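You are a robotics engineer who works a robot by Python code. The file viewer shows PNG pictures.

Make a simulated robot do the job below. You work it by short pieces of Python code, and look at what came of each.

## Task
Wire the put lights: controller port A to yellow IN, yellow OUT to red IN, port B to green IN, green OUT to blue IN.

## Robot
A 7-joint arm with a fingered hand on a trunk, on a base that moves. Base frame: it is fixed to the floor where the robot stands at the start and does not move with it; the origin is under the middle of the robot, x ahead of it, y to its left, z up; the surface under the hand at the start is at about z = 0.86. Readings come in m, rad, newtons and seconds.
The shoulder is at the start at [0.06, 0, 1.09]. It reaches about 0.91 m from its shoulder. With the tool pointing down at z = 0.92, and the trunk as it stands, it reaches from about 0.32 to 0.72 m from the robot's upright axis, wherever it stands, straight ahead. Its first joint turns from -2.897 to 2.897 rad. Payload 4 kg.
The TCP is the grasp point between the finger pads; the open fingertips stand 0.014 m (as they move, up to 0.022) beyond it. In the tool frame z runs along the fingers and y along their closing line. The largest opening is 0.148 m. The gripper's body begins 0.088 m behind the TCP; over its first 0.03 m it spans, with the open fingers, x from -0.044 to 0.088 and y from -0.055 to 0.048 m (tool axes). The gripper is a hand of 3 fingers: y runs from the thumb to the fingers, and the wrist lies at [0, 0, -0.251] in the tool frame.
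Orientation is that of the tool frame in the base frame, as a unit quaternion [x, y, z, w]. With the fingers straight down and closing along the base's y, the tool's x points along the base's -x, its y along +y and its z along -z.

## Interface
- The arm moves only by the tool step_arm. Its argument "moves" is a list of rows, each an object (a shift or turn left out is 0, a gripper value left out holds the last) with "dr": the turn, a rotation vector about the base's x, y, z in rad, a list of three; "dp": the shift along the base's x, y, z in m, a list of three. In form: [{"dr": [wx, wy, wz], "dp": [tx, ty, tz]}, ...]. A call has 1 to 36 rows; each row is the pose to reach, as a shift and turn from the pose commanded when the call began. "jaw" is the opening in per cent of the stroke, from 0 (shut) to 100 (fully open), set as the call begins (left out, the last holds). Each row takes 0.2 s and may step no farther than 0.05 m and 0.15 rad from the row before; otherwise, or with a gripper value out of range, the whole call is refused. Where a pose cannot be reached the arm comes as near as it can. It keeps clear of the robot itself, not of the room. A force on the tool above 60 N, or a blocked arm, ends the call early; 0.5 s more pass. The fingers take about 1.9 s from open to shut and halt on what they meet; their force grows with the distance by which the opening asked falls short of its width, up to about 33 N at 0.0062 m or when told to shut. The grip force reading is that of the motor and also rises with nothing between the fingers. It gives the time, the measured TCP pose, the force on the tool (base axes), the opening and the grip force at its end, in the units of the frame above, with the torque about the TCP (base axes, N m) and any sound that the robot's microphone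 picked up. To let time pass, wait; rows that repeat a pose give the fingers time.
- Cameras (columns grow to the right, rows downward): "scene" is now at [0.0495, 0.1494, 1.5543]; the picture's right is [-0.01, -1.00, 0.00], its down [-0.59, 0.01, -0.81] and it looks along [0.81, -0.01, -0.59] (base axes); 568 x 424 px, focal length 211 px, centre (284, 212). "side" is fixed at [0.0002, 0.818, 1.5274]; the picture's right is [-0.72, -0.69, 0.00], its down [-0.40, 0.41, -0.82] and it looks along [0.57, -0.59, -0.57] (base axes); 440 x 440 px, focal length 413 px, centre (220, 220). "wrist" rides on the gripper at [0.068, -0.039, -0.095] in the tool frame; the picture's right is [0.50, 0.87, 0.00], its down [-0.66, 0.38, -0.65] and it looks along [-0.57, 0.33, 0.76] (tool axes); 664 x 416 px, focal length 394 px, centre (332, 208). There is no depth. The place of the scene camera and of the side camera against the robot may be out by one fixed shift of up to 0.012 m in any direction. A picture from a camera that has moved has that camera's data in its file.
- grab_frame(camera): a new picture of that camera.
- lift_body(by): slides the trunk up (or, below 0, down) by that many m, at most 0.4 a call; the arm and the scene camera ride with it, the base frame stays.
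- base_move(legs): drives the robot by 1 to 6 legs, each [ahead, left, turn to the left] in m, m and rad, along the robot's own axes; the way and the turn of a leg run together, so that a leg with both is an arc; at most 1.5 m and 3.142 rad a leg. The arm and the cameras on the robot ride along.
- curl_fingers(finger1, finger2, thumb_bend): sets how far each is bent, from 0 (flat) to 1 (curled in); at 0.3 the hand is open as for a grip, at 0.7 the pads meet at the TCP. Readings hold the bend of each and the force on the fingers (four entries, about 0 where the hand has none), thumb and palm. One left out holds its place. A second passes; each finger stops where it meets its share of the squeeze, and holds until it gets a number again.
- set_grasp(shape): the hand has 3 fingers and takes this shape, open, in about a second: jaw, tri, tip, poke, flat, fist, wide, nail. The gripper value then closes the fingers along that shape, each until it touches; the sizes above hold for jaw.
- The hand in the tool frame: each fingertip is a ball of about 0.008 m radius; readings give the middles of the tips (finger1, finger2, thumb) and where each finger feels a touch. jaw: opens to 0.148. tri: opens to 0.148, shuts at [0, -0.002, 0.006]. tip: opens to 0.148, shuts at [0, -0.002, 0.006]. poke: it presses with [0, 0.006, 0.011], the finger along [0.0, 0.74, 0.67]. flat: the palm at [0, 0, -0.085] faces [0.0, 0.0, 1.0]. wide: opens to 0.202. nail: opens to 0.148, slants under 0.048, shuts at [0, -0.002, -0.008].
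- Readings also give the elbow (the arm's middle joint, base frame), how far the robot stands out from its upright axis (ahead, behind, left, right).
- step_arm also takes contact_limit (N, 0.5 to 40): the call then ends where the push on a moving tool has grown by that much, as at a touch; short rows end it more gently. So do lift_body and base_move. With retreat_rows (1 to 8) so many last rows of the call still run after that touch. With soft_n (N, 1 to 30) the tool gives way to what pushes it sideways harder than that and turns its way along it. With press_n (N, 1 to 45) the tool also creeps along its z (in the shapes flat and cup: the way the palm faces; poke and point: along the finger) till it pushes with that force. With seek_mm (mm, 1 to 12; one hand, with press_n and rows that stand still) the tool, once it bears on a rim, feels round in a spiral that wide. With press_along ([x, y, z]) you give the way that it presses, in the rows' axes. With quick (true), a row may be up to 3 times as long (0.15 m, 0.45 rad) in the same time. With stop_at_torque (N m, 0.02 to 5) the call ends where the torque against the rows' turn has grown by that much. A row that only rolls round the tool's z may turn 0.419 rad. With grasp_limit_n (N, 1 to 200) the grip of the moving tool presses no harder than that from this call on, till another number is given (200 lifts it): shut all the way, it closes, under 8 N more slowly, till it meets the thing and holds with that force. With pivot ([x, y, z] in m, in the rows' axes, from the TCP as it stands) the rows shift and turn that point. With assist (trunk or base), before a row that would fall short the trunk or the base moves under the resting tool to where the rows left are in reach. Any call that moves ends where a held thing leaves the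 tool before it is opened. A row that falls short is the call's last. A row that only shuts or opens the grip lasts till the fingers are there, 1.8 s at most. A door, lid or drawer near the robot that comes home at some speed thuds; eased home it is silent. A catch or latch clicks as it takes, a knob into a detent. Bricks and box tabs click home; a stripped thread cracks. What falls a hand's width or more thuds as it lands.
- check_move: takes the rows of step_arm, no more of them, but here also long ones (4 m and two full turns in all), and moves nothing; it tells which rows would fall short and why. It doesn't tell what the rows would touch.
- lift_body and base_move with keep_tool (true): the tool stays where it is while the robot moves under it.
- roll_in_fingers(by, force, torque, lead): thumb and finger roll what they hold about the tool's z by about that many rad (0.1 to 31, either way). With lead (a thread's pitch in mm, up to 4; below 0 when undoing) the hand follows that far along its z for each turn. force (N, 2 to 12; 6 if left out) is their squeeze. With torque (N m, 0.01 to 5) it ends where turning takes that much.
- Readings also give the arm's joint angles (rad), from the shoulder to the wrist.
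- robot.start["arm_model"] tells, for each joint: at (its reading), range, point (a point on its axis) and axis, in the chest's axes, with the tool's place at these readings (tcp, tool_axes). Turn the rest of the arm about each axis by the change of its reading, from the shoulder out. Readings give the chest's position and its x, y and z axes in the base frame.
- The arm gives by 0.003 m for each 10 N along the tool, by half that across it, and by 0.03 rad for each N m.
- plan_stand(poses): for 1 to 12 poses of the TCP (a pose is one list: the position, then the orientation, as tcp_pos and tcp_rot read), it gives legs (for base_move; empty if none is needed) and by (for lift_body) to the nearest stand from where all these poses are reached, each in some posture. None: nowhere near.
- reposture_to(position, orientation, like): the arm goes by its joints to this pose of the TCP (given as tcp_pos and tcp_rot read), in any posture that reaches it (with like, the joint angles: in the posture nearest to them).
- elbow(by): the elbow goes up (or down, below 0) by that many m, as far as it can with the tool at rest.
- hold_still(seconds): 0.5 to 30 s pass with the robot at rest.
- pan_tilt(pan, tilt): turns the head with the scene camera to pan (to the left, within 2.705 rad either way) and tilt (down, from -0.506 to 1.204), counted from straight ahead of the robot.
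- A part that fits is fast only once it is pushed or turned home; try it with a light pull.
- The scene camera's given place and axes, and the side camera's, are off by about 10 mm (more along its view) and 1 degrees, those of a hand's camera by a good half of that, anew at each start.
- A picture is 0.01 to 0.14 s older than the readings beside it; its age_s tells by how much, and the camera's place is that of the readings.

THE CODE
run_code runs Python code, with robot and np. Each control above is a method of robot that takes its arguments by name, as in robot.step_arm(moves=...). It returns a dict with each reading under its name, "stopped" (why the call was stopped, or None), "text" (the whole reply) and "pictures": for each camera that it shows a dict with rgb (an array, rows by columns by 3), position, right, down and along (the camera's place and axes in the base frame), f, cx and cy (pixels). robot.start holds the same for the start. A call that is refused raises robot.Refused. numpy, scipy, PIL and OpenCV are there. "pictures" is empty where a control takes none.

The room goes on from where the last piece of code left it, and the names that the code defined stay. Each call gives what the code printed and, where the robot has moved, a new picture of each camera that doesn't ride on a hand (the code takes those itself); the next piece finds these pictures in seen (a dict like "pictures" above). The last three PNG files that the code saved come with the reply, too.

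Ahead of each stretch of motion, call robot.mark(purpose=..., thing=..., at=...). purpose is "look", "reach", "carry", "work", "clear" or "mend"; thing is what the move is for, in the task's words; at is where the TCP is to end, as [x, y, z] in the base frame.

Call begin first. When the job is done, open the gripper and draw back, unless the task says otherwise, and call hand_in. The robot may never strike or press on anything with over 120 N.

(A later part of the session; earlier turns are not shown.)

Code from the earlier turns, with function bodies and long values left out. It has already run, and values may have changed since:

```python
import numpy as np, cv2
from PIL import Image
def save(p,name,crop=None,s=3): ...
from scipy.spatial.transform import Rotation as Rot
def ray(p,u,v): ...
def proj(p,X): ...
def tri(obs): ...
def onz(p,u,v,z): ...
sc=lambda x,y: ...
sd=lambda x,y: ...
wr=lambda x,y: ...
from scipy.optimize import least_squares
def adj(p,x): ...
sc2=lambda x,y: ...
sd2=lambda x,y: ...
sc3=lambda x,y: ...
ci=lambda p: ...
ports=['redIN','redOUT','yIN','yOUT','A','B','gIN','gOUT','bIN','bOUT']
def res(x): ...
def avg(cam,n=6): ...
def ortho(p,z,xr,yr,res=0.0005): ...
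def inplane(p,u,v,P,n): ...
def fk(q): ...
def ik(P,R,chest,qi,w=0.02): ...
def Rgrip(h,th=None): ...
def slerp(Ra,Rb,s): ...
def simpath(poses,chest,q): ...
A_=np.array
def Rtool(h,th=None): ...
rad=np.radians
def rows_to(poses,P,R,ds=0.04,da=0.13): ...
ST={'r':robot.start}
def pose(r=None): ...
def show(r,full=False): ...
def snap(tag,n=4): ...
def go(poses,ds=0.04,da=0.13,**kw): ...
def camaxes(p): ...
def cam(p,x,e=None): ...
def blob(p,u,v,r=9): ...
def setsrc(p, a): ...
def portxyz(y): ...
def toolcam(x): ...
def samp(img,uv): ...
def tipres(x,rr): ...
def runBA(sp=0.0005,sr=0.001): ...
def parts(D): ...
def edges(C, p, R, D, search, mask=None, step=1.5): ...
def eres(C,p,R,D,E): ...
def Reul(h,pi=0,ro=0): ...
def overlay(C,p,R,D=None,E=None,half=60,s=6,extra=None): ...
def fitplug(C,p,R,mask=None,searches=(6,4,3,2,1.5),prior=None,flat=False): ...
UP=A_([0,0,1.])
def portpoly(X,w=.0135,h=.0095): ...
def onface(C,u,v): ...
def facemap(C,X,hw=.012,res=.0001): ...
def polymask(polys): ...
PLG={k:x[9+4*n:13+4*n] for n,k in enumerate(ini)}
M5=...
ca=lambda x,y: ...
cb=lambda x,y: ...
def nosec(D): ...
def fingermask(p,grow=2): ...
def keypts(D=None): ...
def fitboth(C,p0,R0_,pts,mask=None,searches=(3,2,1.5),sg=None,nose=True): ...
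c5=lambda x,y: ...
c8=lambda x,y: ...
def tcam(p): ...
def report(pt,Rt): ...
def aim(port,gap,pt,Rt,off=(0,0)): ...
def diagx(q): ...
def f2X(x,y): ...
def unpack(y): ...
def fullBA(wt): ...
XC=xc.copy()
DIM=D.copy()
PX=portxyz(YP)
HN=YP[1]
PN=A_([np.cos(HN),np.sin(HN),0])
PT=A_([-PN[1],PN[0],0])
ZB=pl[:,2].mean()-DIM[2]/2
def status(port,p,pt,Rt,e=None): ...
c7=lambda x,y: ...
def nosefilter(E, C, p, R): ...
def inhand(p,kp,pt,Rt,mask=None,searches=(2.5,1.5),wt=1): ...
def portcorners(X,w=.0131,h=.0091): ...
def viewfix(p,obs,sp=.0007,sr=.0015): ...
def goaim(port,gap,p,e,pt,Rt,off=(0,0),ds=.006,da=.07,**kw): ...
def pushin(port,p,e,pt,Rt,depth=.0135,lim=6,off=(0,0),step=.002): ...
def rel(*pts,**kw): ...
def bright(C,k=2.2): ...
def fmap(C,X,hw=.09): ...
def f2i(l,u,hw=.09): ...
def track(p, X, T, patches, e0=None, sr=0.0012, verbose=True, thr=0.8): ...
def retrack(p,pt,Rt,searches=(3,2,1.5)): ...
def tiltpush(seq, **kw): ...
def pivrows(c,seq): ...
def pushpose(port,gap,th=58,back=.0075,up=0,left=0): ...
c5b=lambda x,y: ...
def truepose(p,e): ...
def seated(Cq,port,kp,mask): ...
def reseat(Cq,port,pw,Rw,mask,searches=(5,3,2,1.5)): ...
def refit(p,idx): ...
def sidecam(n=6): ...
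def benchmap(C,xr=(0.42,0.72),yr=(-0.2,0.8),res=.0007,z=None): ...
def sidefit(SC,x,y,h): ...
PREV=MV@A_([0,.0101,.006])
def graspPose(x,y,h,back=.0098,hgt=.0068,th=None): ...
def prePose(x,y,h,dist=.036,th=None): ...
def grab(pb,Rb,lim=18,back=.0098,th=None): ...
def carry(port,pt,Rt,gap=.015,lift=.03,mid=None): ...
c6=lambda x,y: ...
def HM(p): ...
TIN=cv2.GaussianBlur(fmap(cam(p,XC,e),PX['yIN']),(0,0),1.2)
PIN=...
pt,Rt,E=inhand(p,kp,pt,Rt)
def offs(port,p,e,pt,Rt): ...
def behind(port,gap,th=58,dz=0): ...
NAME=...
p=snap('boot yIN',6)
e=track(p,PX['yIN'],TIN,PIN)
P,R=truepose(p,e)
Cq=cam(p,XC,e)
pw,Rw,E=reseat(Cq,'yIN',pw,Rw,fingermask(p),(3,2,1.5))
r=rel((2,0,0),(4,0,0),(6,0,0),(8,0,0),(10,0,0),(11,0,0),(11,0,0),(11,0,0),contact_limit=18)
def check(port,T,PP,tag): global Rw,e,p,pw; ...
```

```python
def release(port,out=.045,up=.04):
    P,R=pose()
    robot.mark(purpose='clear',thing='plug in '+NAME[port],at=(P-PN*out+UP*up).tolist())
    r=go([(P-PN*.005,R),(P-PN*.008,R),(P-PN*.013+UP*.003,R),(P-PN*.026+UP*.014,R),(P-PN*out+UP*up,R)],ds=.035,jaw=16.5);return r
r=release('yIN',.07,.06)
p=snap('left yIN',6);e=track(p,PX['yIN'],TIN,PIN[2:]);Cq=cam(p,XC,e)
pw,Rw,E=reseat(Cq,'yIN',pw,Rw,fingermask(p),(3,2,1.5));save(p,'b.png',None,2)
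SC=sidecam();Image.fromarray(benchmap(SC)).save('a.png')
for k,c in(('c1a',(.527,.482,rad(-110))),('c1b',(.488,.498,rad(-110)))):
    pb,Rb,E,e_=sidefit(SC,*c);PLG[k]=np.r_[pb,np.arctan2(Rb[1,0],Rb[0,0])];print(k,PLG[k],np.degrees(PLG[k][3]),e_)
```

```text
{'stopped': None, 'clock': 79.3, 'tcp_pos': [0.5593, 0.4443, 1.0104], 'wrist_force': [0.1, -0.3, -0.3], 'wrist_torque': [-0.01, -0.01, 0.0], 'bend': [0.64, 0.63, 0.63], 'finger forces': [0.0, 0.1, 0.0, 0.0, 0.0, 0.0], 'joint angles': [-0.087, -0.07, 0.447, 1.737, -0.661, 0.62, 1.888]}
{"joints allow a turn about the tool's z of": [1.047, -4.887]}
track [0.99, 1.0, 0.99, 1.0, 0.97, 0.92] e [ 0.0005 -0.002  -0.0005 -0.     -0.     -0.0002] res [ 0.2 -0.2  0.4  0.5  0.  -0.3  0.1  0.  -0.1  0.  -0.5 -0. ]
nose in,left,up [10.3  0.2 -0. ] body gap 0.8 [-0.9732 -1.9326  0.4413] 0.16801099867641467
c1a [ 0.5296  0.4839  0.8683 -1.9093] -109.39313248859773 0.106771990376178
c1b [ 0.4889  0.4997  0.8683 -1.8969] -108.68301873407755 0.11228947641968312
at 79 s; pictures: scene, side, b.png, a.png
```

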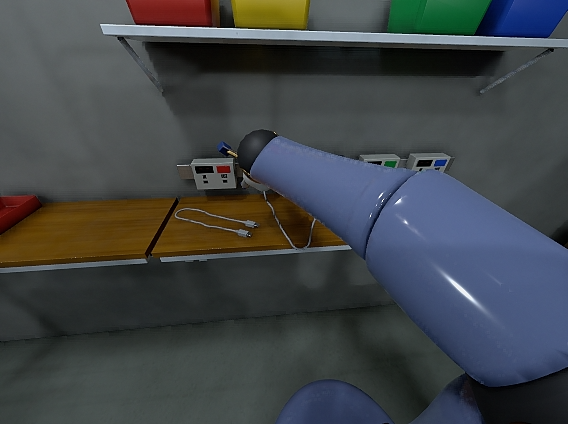

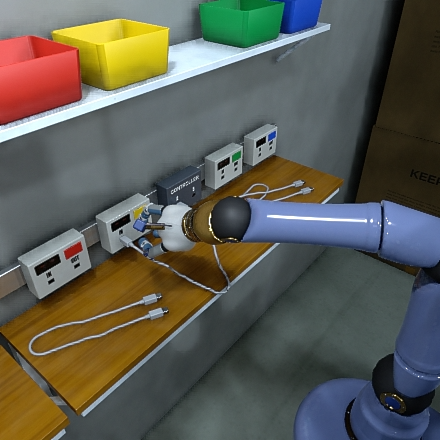

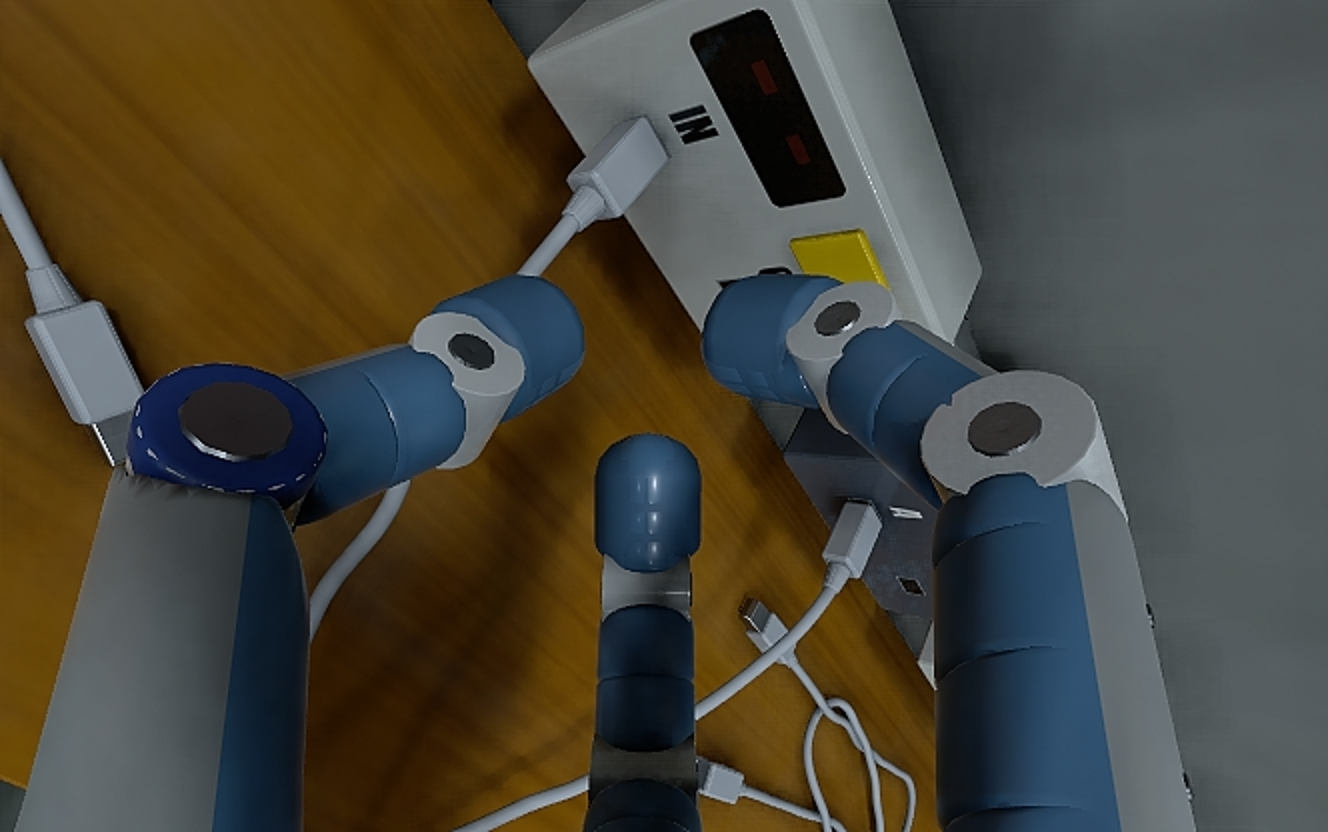

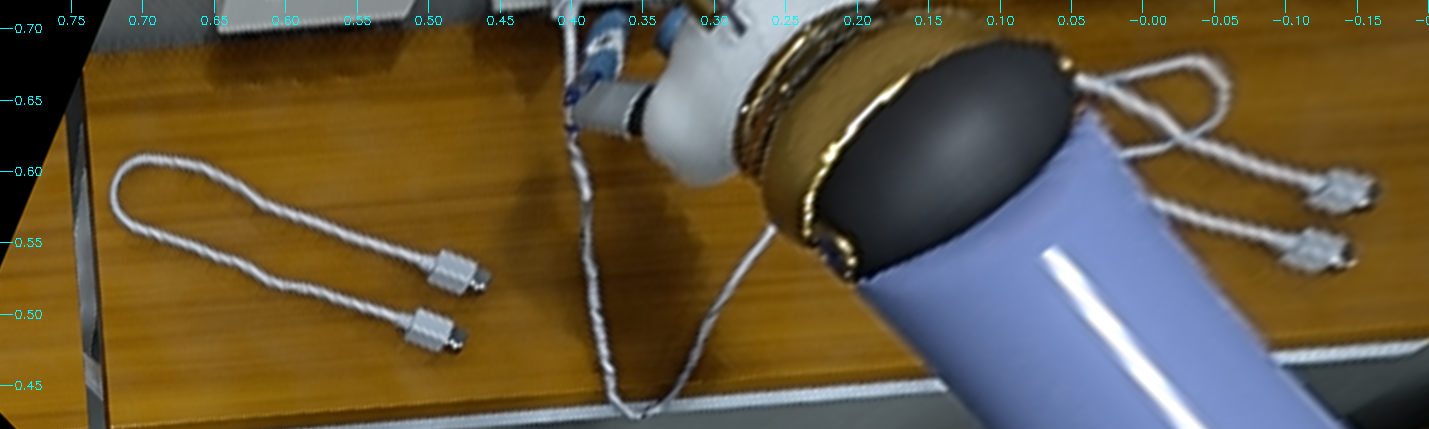

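```python
c=(PLG['c1a'][0],PLG['c1a'][1],PLG['c1a'][3]);P,R=pose()
Pq,Rq=prePose(*c);Pg,Rg=graspPose(*c)
def Ryaw(R,a): return Rot.from_rotvec([0,0,a]).as_matrix()@R
qc=A_(ST['r']['joint angles']);chest=A_(ST['r']['chest position'])
for dy in(.36,.44,.52):
    sh=A_([0,-dy,0]);Pr,Rr=aim('redIN',.015,pt,Rt)
    path=[(A_([.50,.62,1.0])+sh,Rtool(rad(-55))),(Pq+sh+UP*.03-[.02,0,0],Rq),(Pg+sh,Rg)]
    print(dy,robot.check_move(moves=rows_to(path,P,R,.05,.15))['text'][:420])
    simpath([(P,R)]+path+[(Pr+sh,Rr)],chest,qc)
```

```text
0.36 every row is in reach
fingertips at the last pose, as now bent (base frame): [[0.531, 0.119, 0.896], [0.519, 0.14, 0.871], [0.552, 0.128, 0.871]]
[-0.03  0.03  0.53  1.67 -1.04  1.46  2.7 ] 0.0 elbow [0.1011 0.2633 1.1376]
[-0.23  0.6  -0.03  1.06 -0.89  1.97  3.  ] 0.0 elbow [0.2733 0.292  1.0601]
[-0.37  0.65 -0.36  1.17 -0.71  1.75  3.  ] 0.0 elbow [0.2802 0.316  1.0484]
[-0.53 -0.06 -0.43  1.83 -0.22  0.49  1.3 ] 0.001 elbow [0.0771 0.2368 1.1402]
0.44 every row is in reach
fingertips at the last pose, as now bent (base frame): [[0.531, 0.039, 0.896], [0.519, 0.06, 0.871], [0.552, 0.048, 0.871]]
[ 0.13 -0.08  0.43  1.78 -0.99  1.23  2.57] 0.0 elbow [0.0671 0.2584 1.1403]
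[ 0.1   0.57  0.28  1.13 -1.07  1.92  2.99] 0.0 elbow [0.2695 0.2334 1.0674]
[-0.07  0.61 -0.09  1.21 -0.89  1.7   3.  ] 0.0 elbow [0.2809 0.2567 1.0579]
[-0.12 -0.05 -0.27  1.82  0.2   0.49  0.79] 0.001 elbow [0.0786 0.2366 1.1401]
0.52 every row is in reach
fingertips at the last pose, as now bent (base frame): [[0.531, -0.041, 0.896], [0.519, -0.02, 0.871], [0.552, -0.032, 0.871]]
[ 0.25 -0.13  0.3   1.83 -0.96  1.02  2.42] 0.0 elbow [0.0532 0.2568 1.1404]
[ 0.2   0.56  0.19  1.13 -1.07  1.78  2.88] 0.0 elbow [0.2667 0.2094 1.0676]
[ 0.24  0.63  0.18  1.19 -1.07  1.67  2.97] 0.0 elbow [0.2813 0.1974 1.0536]
[0.49 0.01 0.12 1.75 0.52 0.58 0.37] 0.0 elbow [0.0973 0.2286 1.1383]
at 79 s; pictures: scene, side
```

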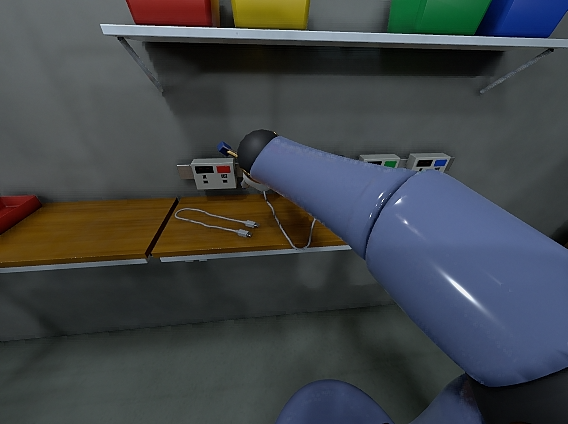

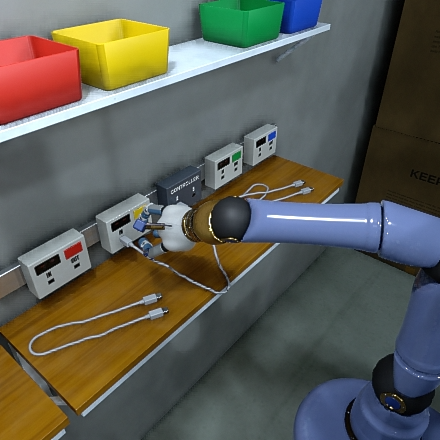

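```python
BOXC=[(PX[a]+PX[b])/2 for a,b in zip(ports[::2],ports[1::2])]
HS={'cam':([.072,-.041,-.103],.018),'body':([0,0,-.11],.048),'flange':([0,0,-.16],.033),'wrist':([0,0,-.251],.045),'k_th':([0,-.05,-.04],.013),'k_f1':([.043,.025,-.04],.013),'k_f2':([-.043,.025,-.04],.013),'k2_f1':([.029,.017,-.012],.011),'k2_th':([0,-.033,-.012],.011),'k2_f2':([-.029,.017,-.012],.011)}
def clear(path,P=None,R=None,n=8):
    best={};pr=[(P,R)]+path if P is not None else [path[0]]+path
    for (Pa,Ra),(Pb,Rb) in zip(pr[:-1],pr[1:]):
        for s in np.linspace(0,1,n):
            Pp=Pa+(Pb-Pa)*s;Rr=slerp(Ra,Rb,s)
            for k,(c_,rr) in HS.items():
                X=Pp+Rr@A_(c_);ds=[.036-(X-PX['A'])@PN]
                for B in BOXC:
                    q=X-B;q=A_([q@PN-.018,q@PT,q[2]-.018]);ds.append(np.linalg.norm(np.maximum(abs(q)-[.02,.061,.044],0)))
                best[k]=min(best.get(k,9),min(ds)-rr)
    print('clearance mm',{k:int(v*1e3) for k,v in best.items()})
clear([(Pq,Rq),(Pg,Rg)])
robot.mark(purpose='reach',thing='plug of the cable for red IN',at=Pg.tolist())
r=robot.base_move(legs=[[0,.42,0]]);show(r);print(r['chest position'],r['chest axes'])
P,R=pose()
path=[(A_([.505,.66,1.0]),Rtool(rad(-52))),(Pq+A_([-.016,.02,.035]),Rtool(rad(-100))),(Pq,Rq)]
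clear(path,P,R);print(robot.check_move(moves=rows_to(path,P,R,.04,.13))['text'][:300])
```

```text
clearance mm {'cam': 2, 'body': 25, 'flange': 23, 'wrist': 5, 'k_th': 41, 'k_f1': 96, 'k_f2': 119, 'k2_f1': 105, 'k2_th': 70, 'k2_f2': 121}
{'stopped': None, 'clock': 82.3, 'tcp_pos': [0.5604, 0.8453, 1.01], 'wrist_force': [-0.2, 0.4, 0.3], 'wrist_torque': [-0.01, 0.0, 0.0], 'bend': [0.64, 0.63, 0.63], 'finger forces': [0.1, 0.0, 0.0, 0.0, 0.1, 0.0], 'joint angles': [-0.087, -0.066, 0.449, 1.735, -0.663, 0.623, 1.89]}
[0.0008, 0.6451, 0.8011] [[1.0, 0.0006, 0.0], [-0.0006, 1.0, 0.0001], [0.0, -0.0001, 1.0]]
clearance mm {'cam': 2, 'body': 25, 'flange': 23, 'wrist': 18, 'k_th': 41, 'k_f1': 96, 'k_f2': 119, 'k2_f1': 85, 'k2_th': 70, 'k2_f2': 112}
every row is in reach
fingertips at the last pose, as now bent (base frame): [[0.536, 0.503, 0.919], [0.525, 0.524, 0.893], [0.558, 0.512, 0.894]]
at 82 s; pictures: scene, side
```

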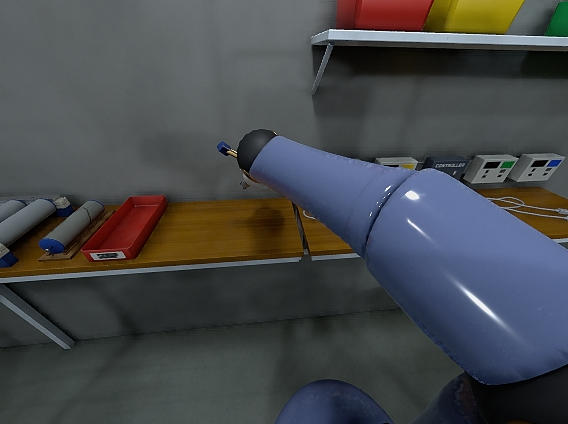

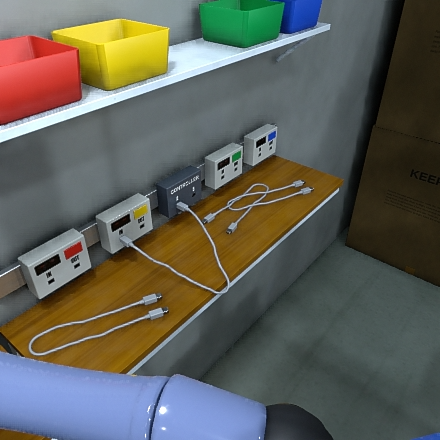

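```python
def graspPose(x,y,h,back=.0095,hgt=.0068,th=None,dh=0):
    R=Rtool(h+dh,th);d=A_([np.cos(h),np.sin(h),0])
    return A_([x,y,ZB+hgt])-d*back-R@PREV,R
def prePose(x,y,h,dist=.036,th=None,dh=0):
    P,R=graspPose(x,y,h,th=th,dh=dh);d=A_([np.cos(h+dh),np.sin(h+dh),0]);return P-d*dist*.72+UP*dist*.69,R
def grab(pb,Rb,lim=18,back=.0095,th=None,dh=0):
    h=np.arctan2(Rb[1,0],Rb[0,0]);Pg,Rg=graspPose(pb[0],pb[1],h,back=back,th=th,dh=dh);d=A_([np.cos(h),np.sin(h),0])
    r=go([(Pg-d*.006+UP*.011,Rg),(Pg-d*.001+UP*.003,Rg),(Pg,Rg)],ds=.006,contact_limit=2.5,grasp_limit_n=lim);print(Pg)
    return r
def look(tag,c,se=(9,6,4,3,2)):
    global p
    p=snap(tag);C=cam(p,XC);save(p,'a.png',None,2)
    pb,Rb,E,e_=fitplug(C,A_([c[0],c[1],ZB+DIM[2]/2]),Reul(c[2]),fingermask(p)|M5,se,flat=True);print(pb,np.degrees(Rot.from_matrix(Rb).as_euler('ZYX')),e_)
    Image.fromarray(overlay(C,pb,Rb,E=E,half=70)).save('b.png');return pb,Rb
DH=rad(9);Pq,Rq=prePose(*c,dh=DH);Pg,Rg=graspPose(*c,dh=DH)
path=[(A_([.505,.66,1.0]),Rtool(rad(-50))),(Pq+A_([-.012,.025,.035]),Rtool(rad(-92))),(Pq,Rq)]
clear(path+[(Pg,Rg)],P,R)
r=go(path,ds=.04,da=.12)
pb,Rb=look('pre c1a',c)
```

```text
clearance mm {'cam': 11, 'body': 43, 'flange': 47, 'wrist': 37, 'k_th': 50, 'k_f1': 98, 'k_f2': 132, 'k2_f1': 85, 'k2_th': 74, 'k2_f2': 112}
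{'stopped': None, 'clock': 86.2, 'tcp_pos': [0.5382, 0.5173, 0.9056], 'wrist_force': [-0.4, 0.3, -1.1], 'wrist_torque': [-0.02, 0.02, 0.01], 'bend': [0.64, 0.63, 0.63], 'finger forces': [0.0, 0.0, 0.0, 0.1, 0.0, 0.1], 'joint angles': [-0.082, 0.525, 0.112, 1.276, -0.99, 1.756, 3.012]}
{"joints allow a turn about the tool's z of": [0.0, -6.109]}
[0.5184 0.4732 0.8533] [-110.2515   -0.2348  -21.9447] 0.35680311079446914
at 86 s; pictures: scene, side, a.png, b.png
```

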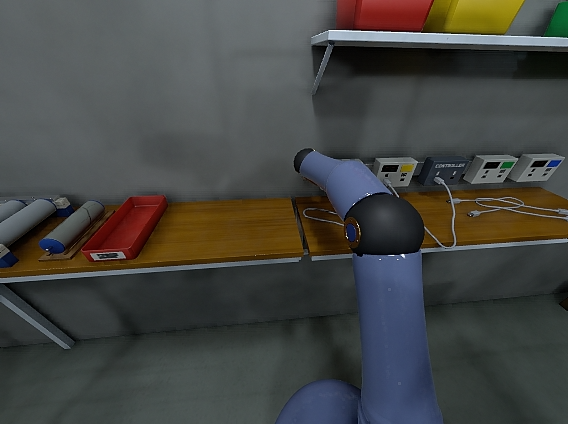

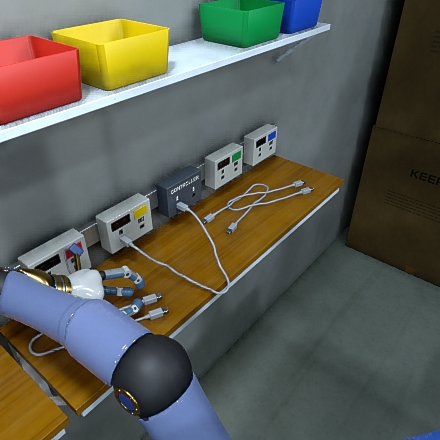

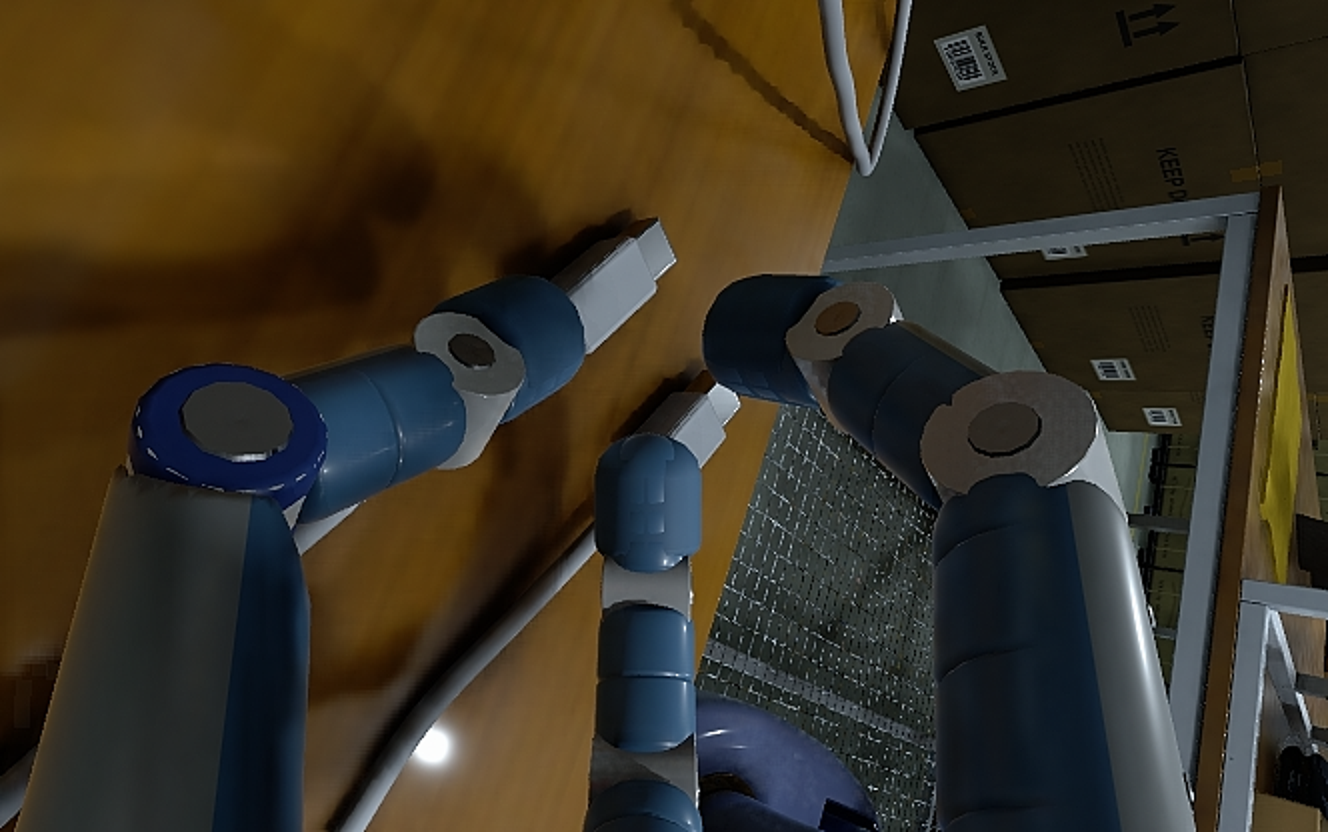

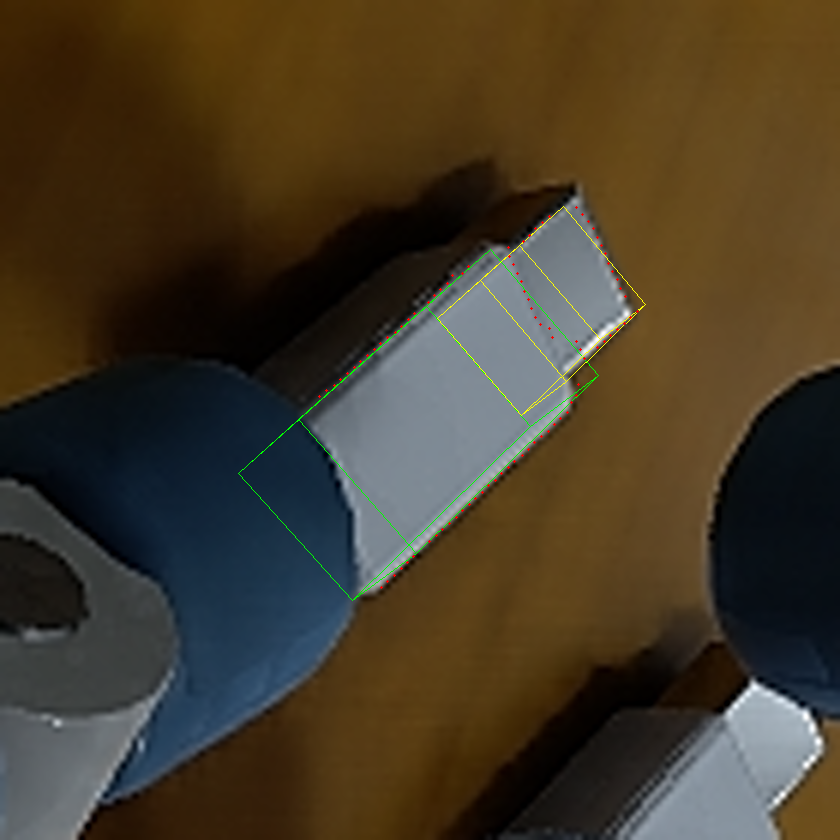

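```python
C=cam(p,XC);cc=proj(C,pb);o=A_([int(cc[0]-70),int(cc[1]-70)]);f=lambda x,y:o+A_([x,y])/6
def flatfit(C,c,kp):
    K=keypts();Xk=A_([K[k] for k in kp]);U=A_(list(kp.values()))
    s=least_squares(lambda y:np.r_[(proj(C,y[:3]+Xk@Reul(y[3]).T)-U).ravel()/.7,(y[2]-ZB-DIM[2]/2)/.0007],np.r_[c[0],c[1],ZB+DIM[2]/2,c[2]],x_scale=[.001]*3+[.05])
    print(s.x[:3],np.degrees(s.x[3]),np.round(s.fun*.7,1));return s.x[:3],Reul(s.x[3])
pb,Rb=flatfit(C,c,{'ntl':f(580,187),'ntr':f(634,315),'ftl':f(497,247),'ftr':f(573,400),'rtr':f(372,595),'fbl':f(395,255)})
Image.fromarray(overlay(bright(C,1.6),pb,Rb,half=70)).save('b.png')
h=np.arctan2(Rb[1,0],Rb[0,0]);DH=rad(-100.3)-h;print(np.degrees(DH))
Pg,Rg=graspPose(pb[0],pb[1],h,dh=DH);P,R=pose()
print(robot.check_move(moves=rows_to([(Pg,Rg)],P,R,.01))['text'])
```

```text
[0.5323 0.4848 0.8684] -111.28808113203976 [-0.7  0.1 -0.4 -0.3  0.7 -0.9  0.3  0.1 -0.4  0.1  0.5  0.8  0. ]
10.988081132039772
every row is in reach
fingertips at the last pose, as now bent (base frame): [[0.532, 0.479, 0.894], [0.518, 0.498, 0.869], [0.552, 0.492, 0.869]]
at 86 s; pictures: scene, side, b.png
```

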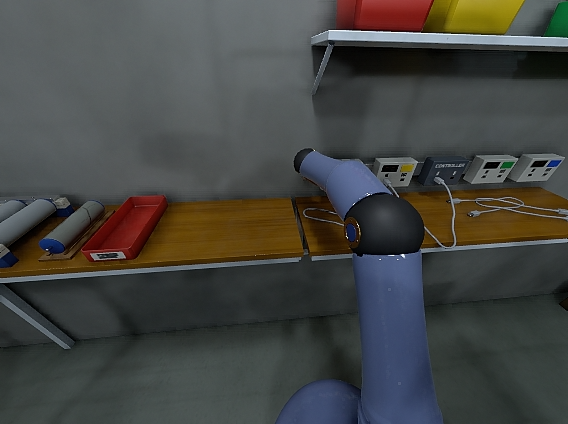

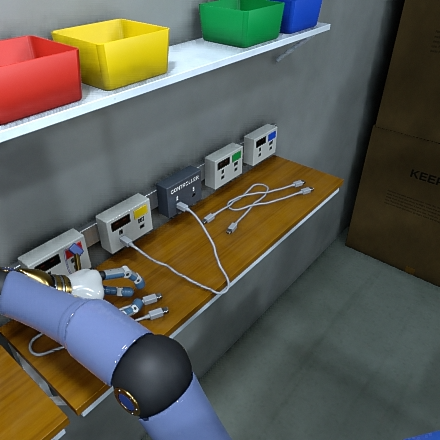

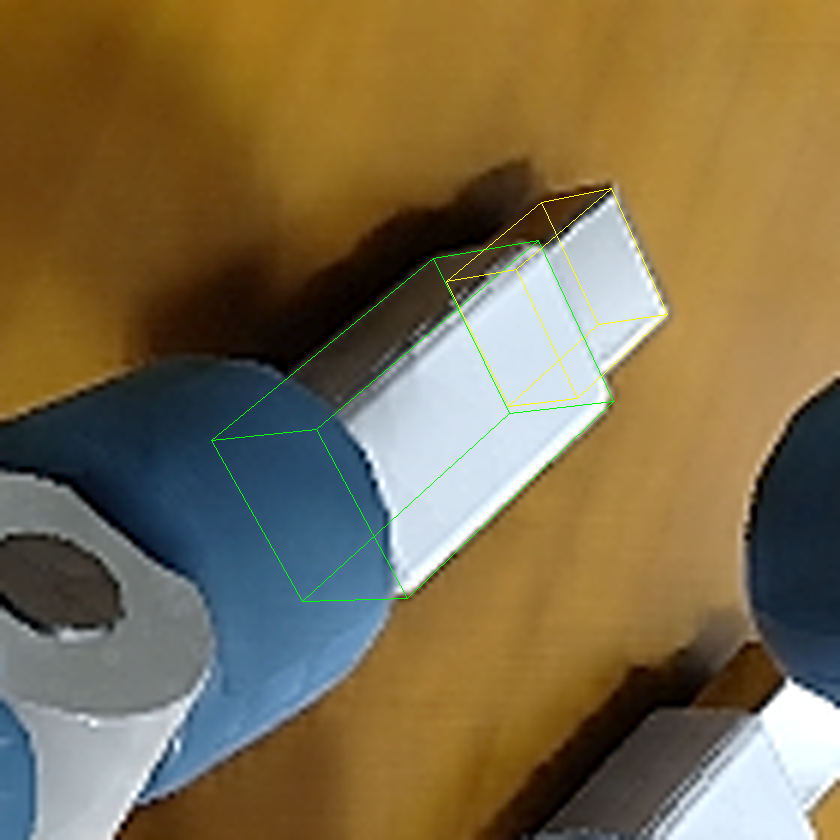

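```python
def grab(pb,Rb,lim=18,back=.0095,th=None,dh=0,hgt=.0077):
    h=np.arctan2(Rb[1,0],Rb[0,0]);Pg,Rg=graspPose(pb[0],pb[1],h,back=back,th=th,dh=dh,hgt=hgt);d=A_([np.cos(h),np.sin(h),0])
    r=go([(Pg-d*.006+UP*.011,Rg),(Pg-d*.001+UP*.003,Rg),(Pg,Rg)],ds=.006,contact_limit=2.5,grasp_limit_n=lim);print(Pg)
    P,R=pose()
    for t in r['fingertips']: print(Rb.T@(P+R@A_(t)-pb))
    return r
r=grab(pb,Rb,back=.0078,dh=DH)
p=snap('at c1a');save(bright(p,1.6),'a.png',(255,70,415,265),6)
```

```text
{'stopped': None, 'clock': 88.2, 'tcp_pos': [0.5331, 0.4931, 0.8811], 'wrist_force': [0.4, -0.1, 0.7], 'wrist_torque': [0.06, 0.02, -0.02], 'bend': [0.64, 0.64, 0.63], 'finger forces': [0.0, 0.2, 0.0, 0.1, 0.0, 0.0], 'joint angles': [-0.169, 0.508, -0.089, 1.375, -0.916, 1.614, 3.014]}
{"joints allow a turn about the tool's z of": [0.0, -6.109]}
[0.5351 0.4919 0.8816]
[0.0077 0.0008 0.0264]
[-0.005  -0.0191  0.0012]
[-0.0113  0.0151  0.0013]
at 88 s; pictures: scene, side, a.png
```

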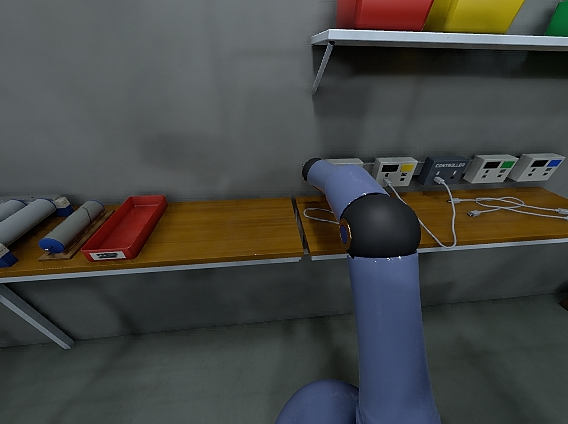

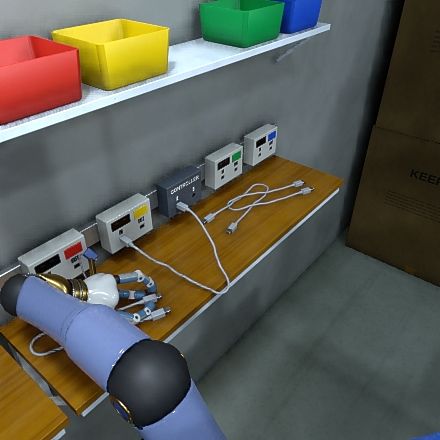

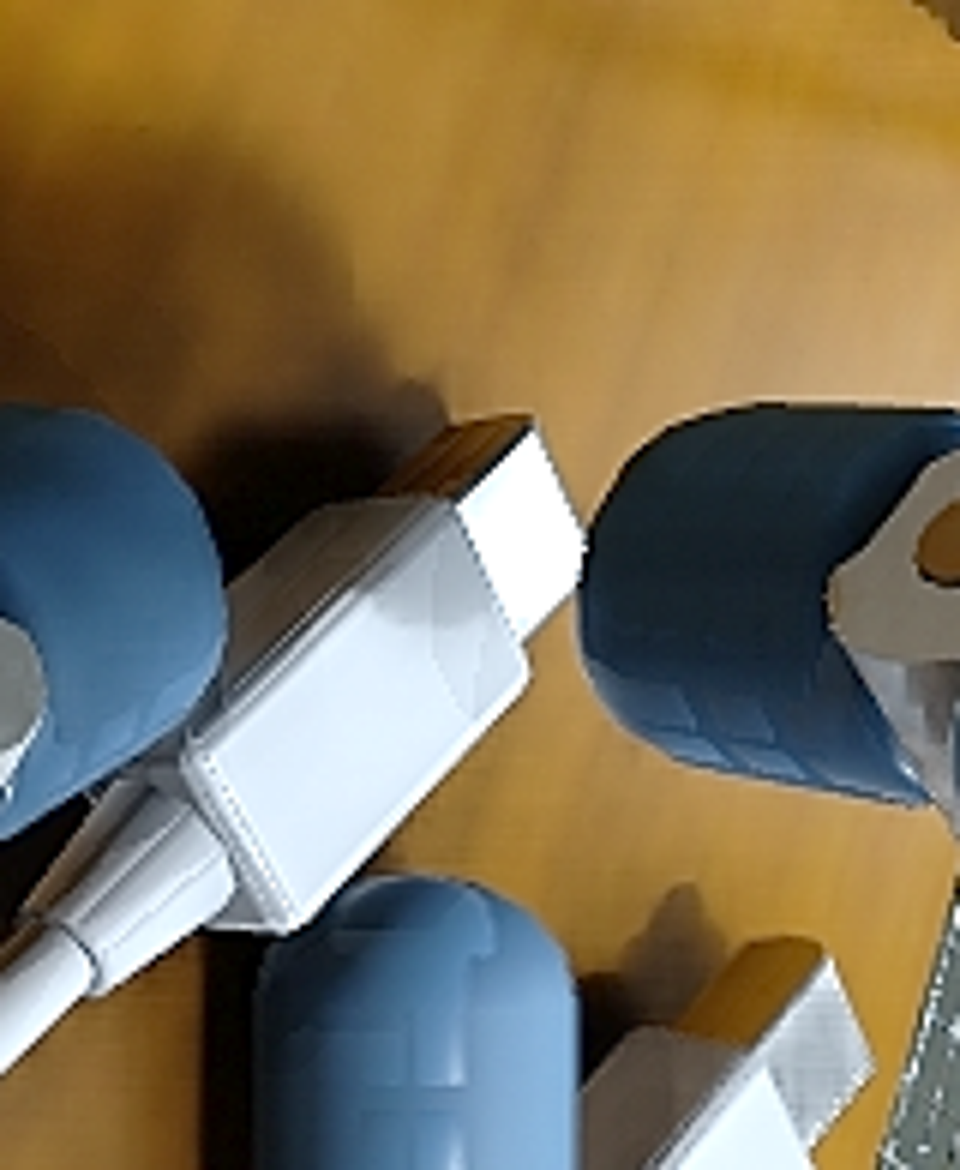

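```python
r=robot.curl_fingers(finger1=0.70,finger2=0.73,thumb_bend=0.72);show(r);print(r['fingertips'])
p=snap('shut c1a');save(bright(p,1.6),'a.png',(255,70,415,265),6)
```

```text
{'stopped': None, 'clock': 89.5, 'tcp_pos': [0.5334, 0.4932, 0.881], 'wrist_force': [0.4, 0.1, 0.3], 'wrist_torque': [-0.01, 0.0, 0.01], 'bend': [0.69, 0.62, 0.71], 'finger forces': [0.0, 10.2, 0.1, 0.0, 11.7, 0.1], 'joint angles': [-0.169, 0.508, -0.089, 1.375, -0.918, 1.614, 3.014]}
{'mean force': [0.1, 0.14, -0.14], 'touch': [None, [-0.0108, 0.0115, 0.0076], [-0.0013, -0.0025, 0.0062]]}
[[0.008, 0.0044, 0.0061], [-0.0158, 0.0151, 0.0088], [0.0002, -0.0062, 0.0059]]
at 90 s; pictures: scene, side, a.png
```

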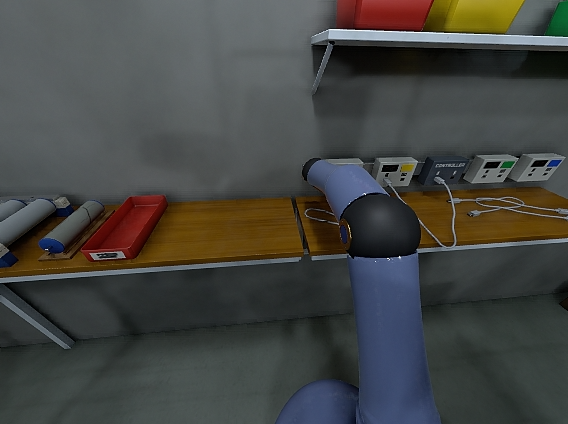

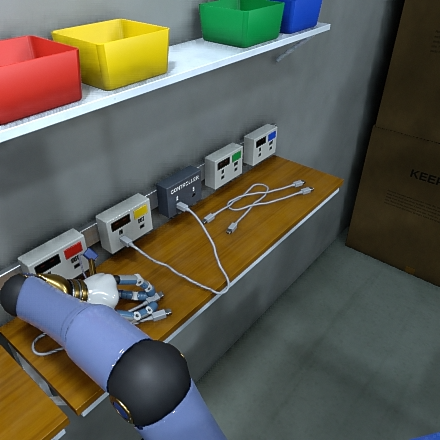

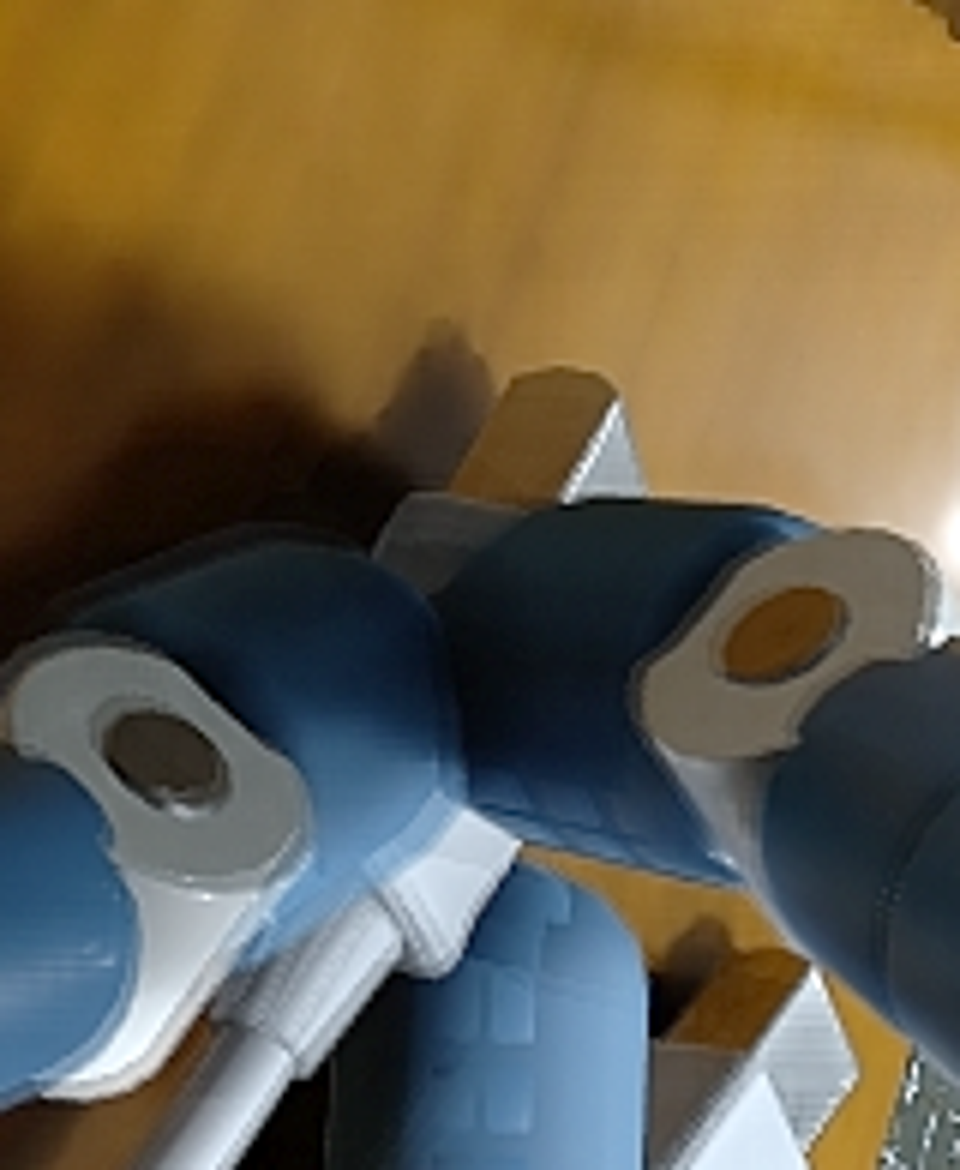

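```python
r=robot.curl_fingers(thumb_bend=0.685);show(r);print(r['fingertips'])
p=snap('shut c1a2');save(bright(p,1.6),'a.png',(255,70,415,265),6)
```

```text
{'stopped': None, 'clock': 90.9, 'tcp_pos': [0.5334, 0.4932, 0.881], 'wrist_force': [-0.3, -0.1, 0.5], 'wrist_torque': [0.01, -0.01, 0.02], 'bend': [0.7, 0.61, 0.68], 'finger forces': [0.0, 0.1, 0.0, 0.0, 0.1, 0.1], 'joint angles': [-0.169, 0.508, -0.089, 1.375, -0.918, 1.614, 3.014]}
{'mean force': [0.3, 0.03, -0.13]}
[[0.007, 0.0038, 0.006], [-0.0166, 0.015, 0.0092], [-0.0013, -0.0125, 0.0061]]
at 91 s; pictures: scene, side, a.png
```

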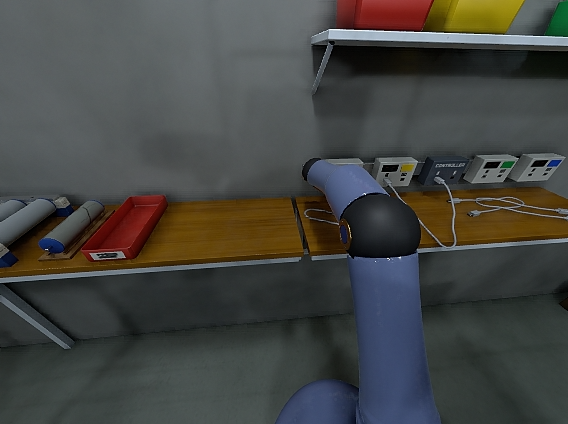

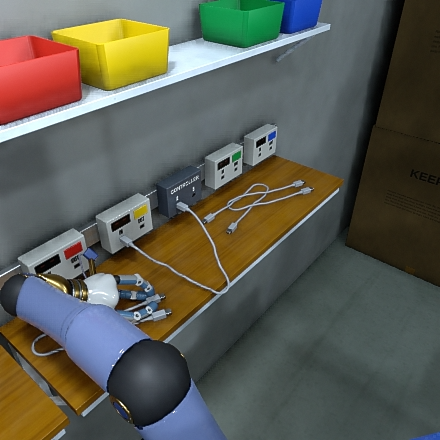

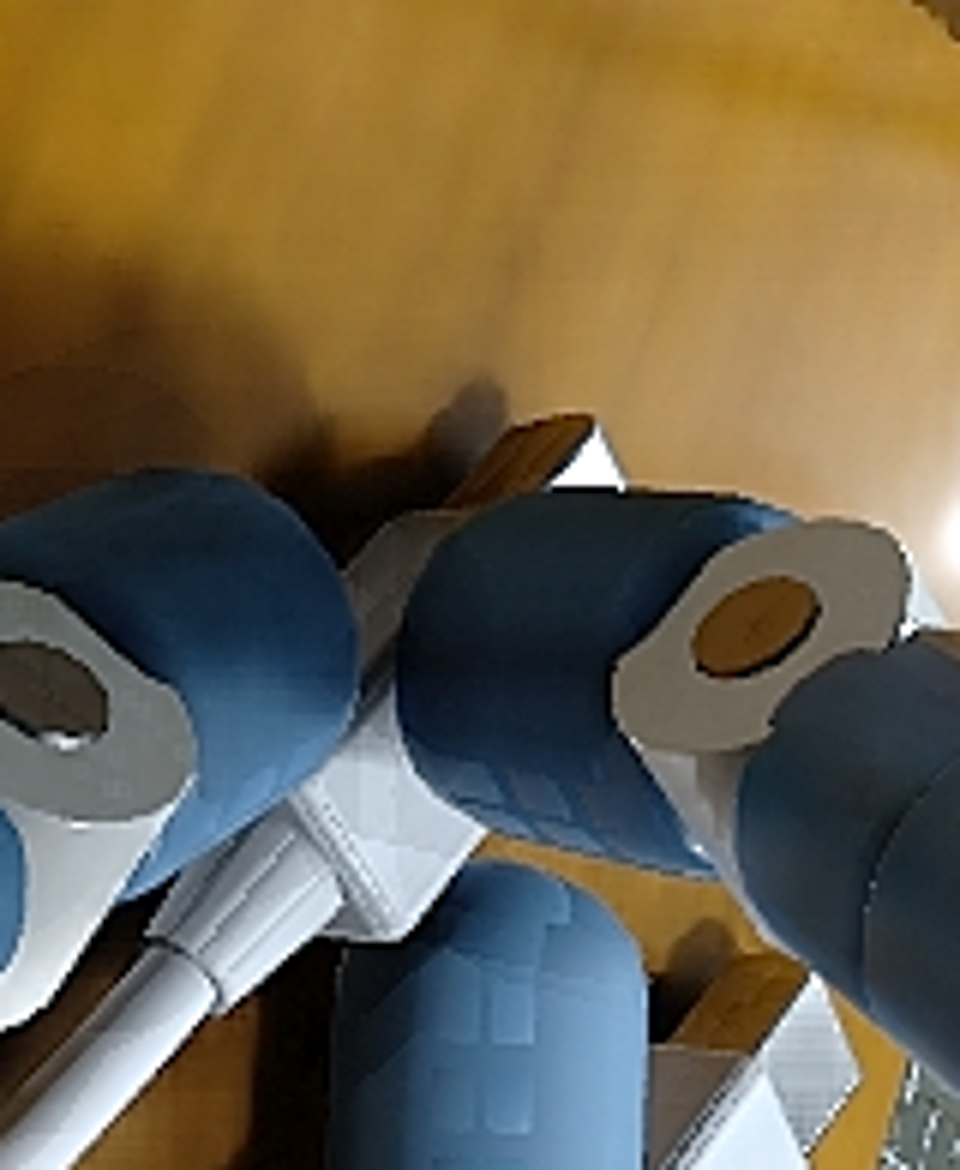

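```python
r=robot.curl_fingers(finger2=0.73,thumb_bend=0.70);show(r);print(r['fingertips'])
import time
def settle():
    a=robot.grab_frame(camera='wrist')['pictures']['wrist']['rgb'].astype(float)
    for i in range(12):
        b=robot.grab_frame(camera='wrist')['pictures']['wrist']['rgb'].astype(float)
        d=(abs(cv2.GaussianBlur(a-b,(0,0),1.5)).max(2)[100:300,220:430]>8).mean();a=b
        if d<.002: break
    return i
print(settle());p=snap('shut c1a3');save(bright(p,1.6),'a.png',(255,70,415,265),6)
```

```text
{'stopped': None, 'clock': 92.1, 'tcp_pos': [0.5337, 0.493, 0.8815], 'wrist_force': [-0.2, 0.0, 2.2], 'wrist_torque': [-0.02, 0.02, -0.02], 'bend': [0.69, 0.62, 0.71], 'finger forces': [0.1, 10.7, 0.0, 0.0, 12.7, 0.0], 'joint angles': [-0.169, 0.508, -0.089, 1.374, -0.918, 1.616, 3.012]}
{'mean force': [0.09, 0.16, 0.66], 'touch': [None, [-0.0131, 0.0072, 0.009], [-0.003, -0.0016, 0.0049]]}
[[0.007, 0.0049, 0.0061], [-0.0181, 0.0121, 0.0081], [0.0003, -0.0062, 0.0051]]
0
at 92 s; pictures: scene, side, a.png
```

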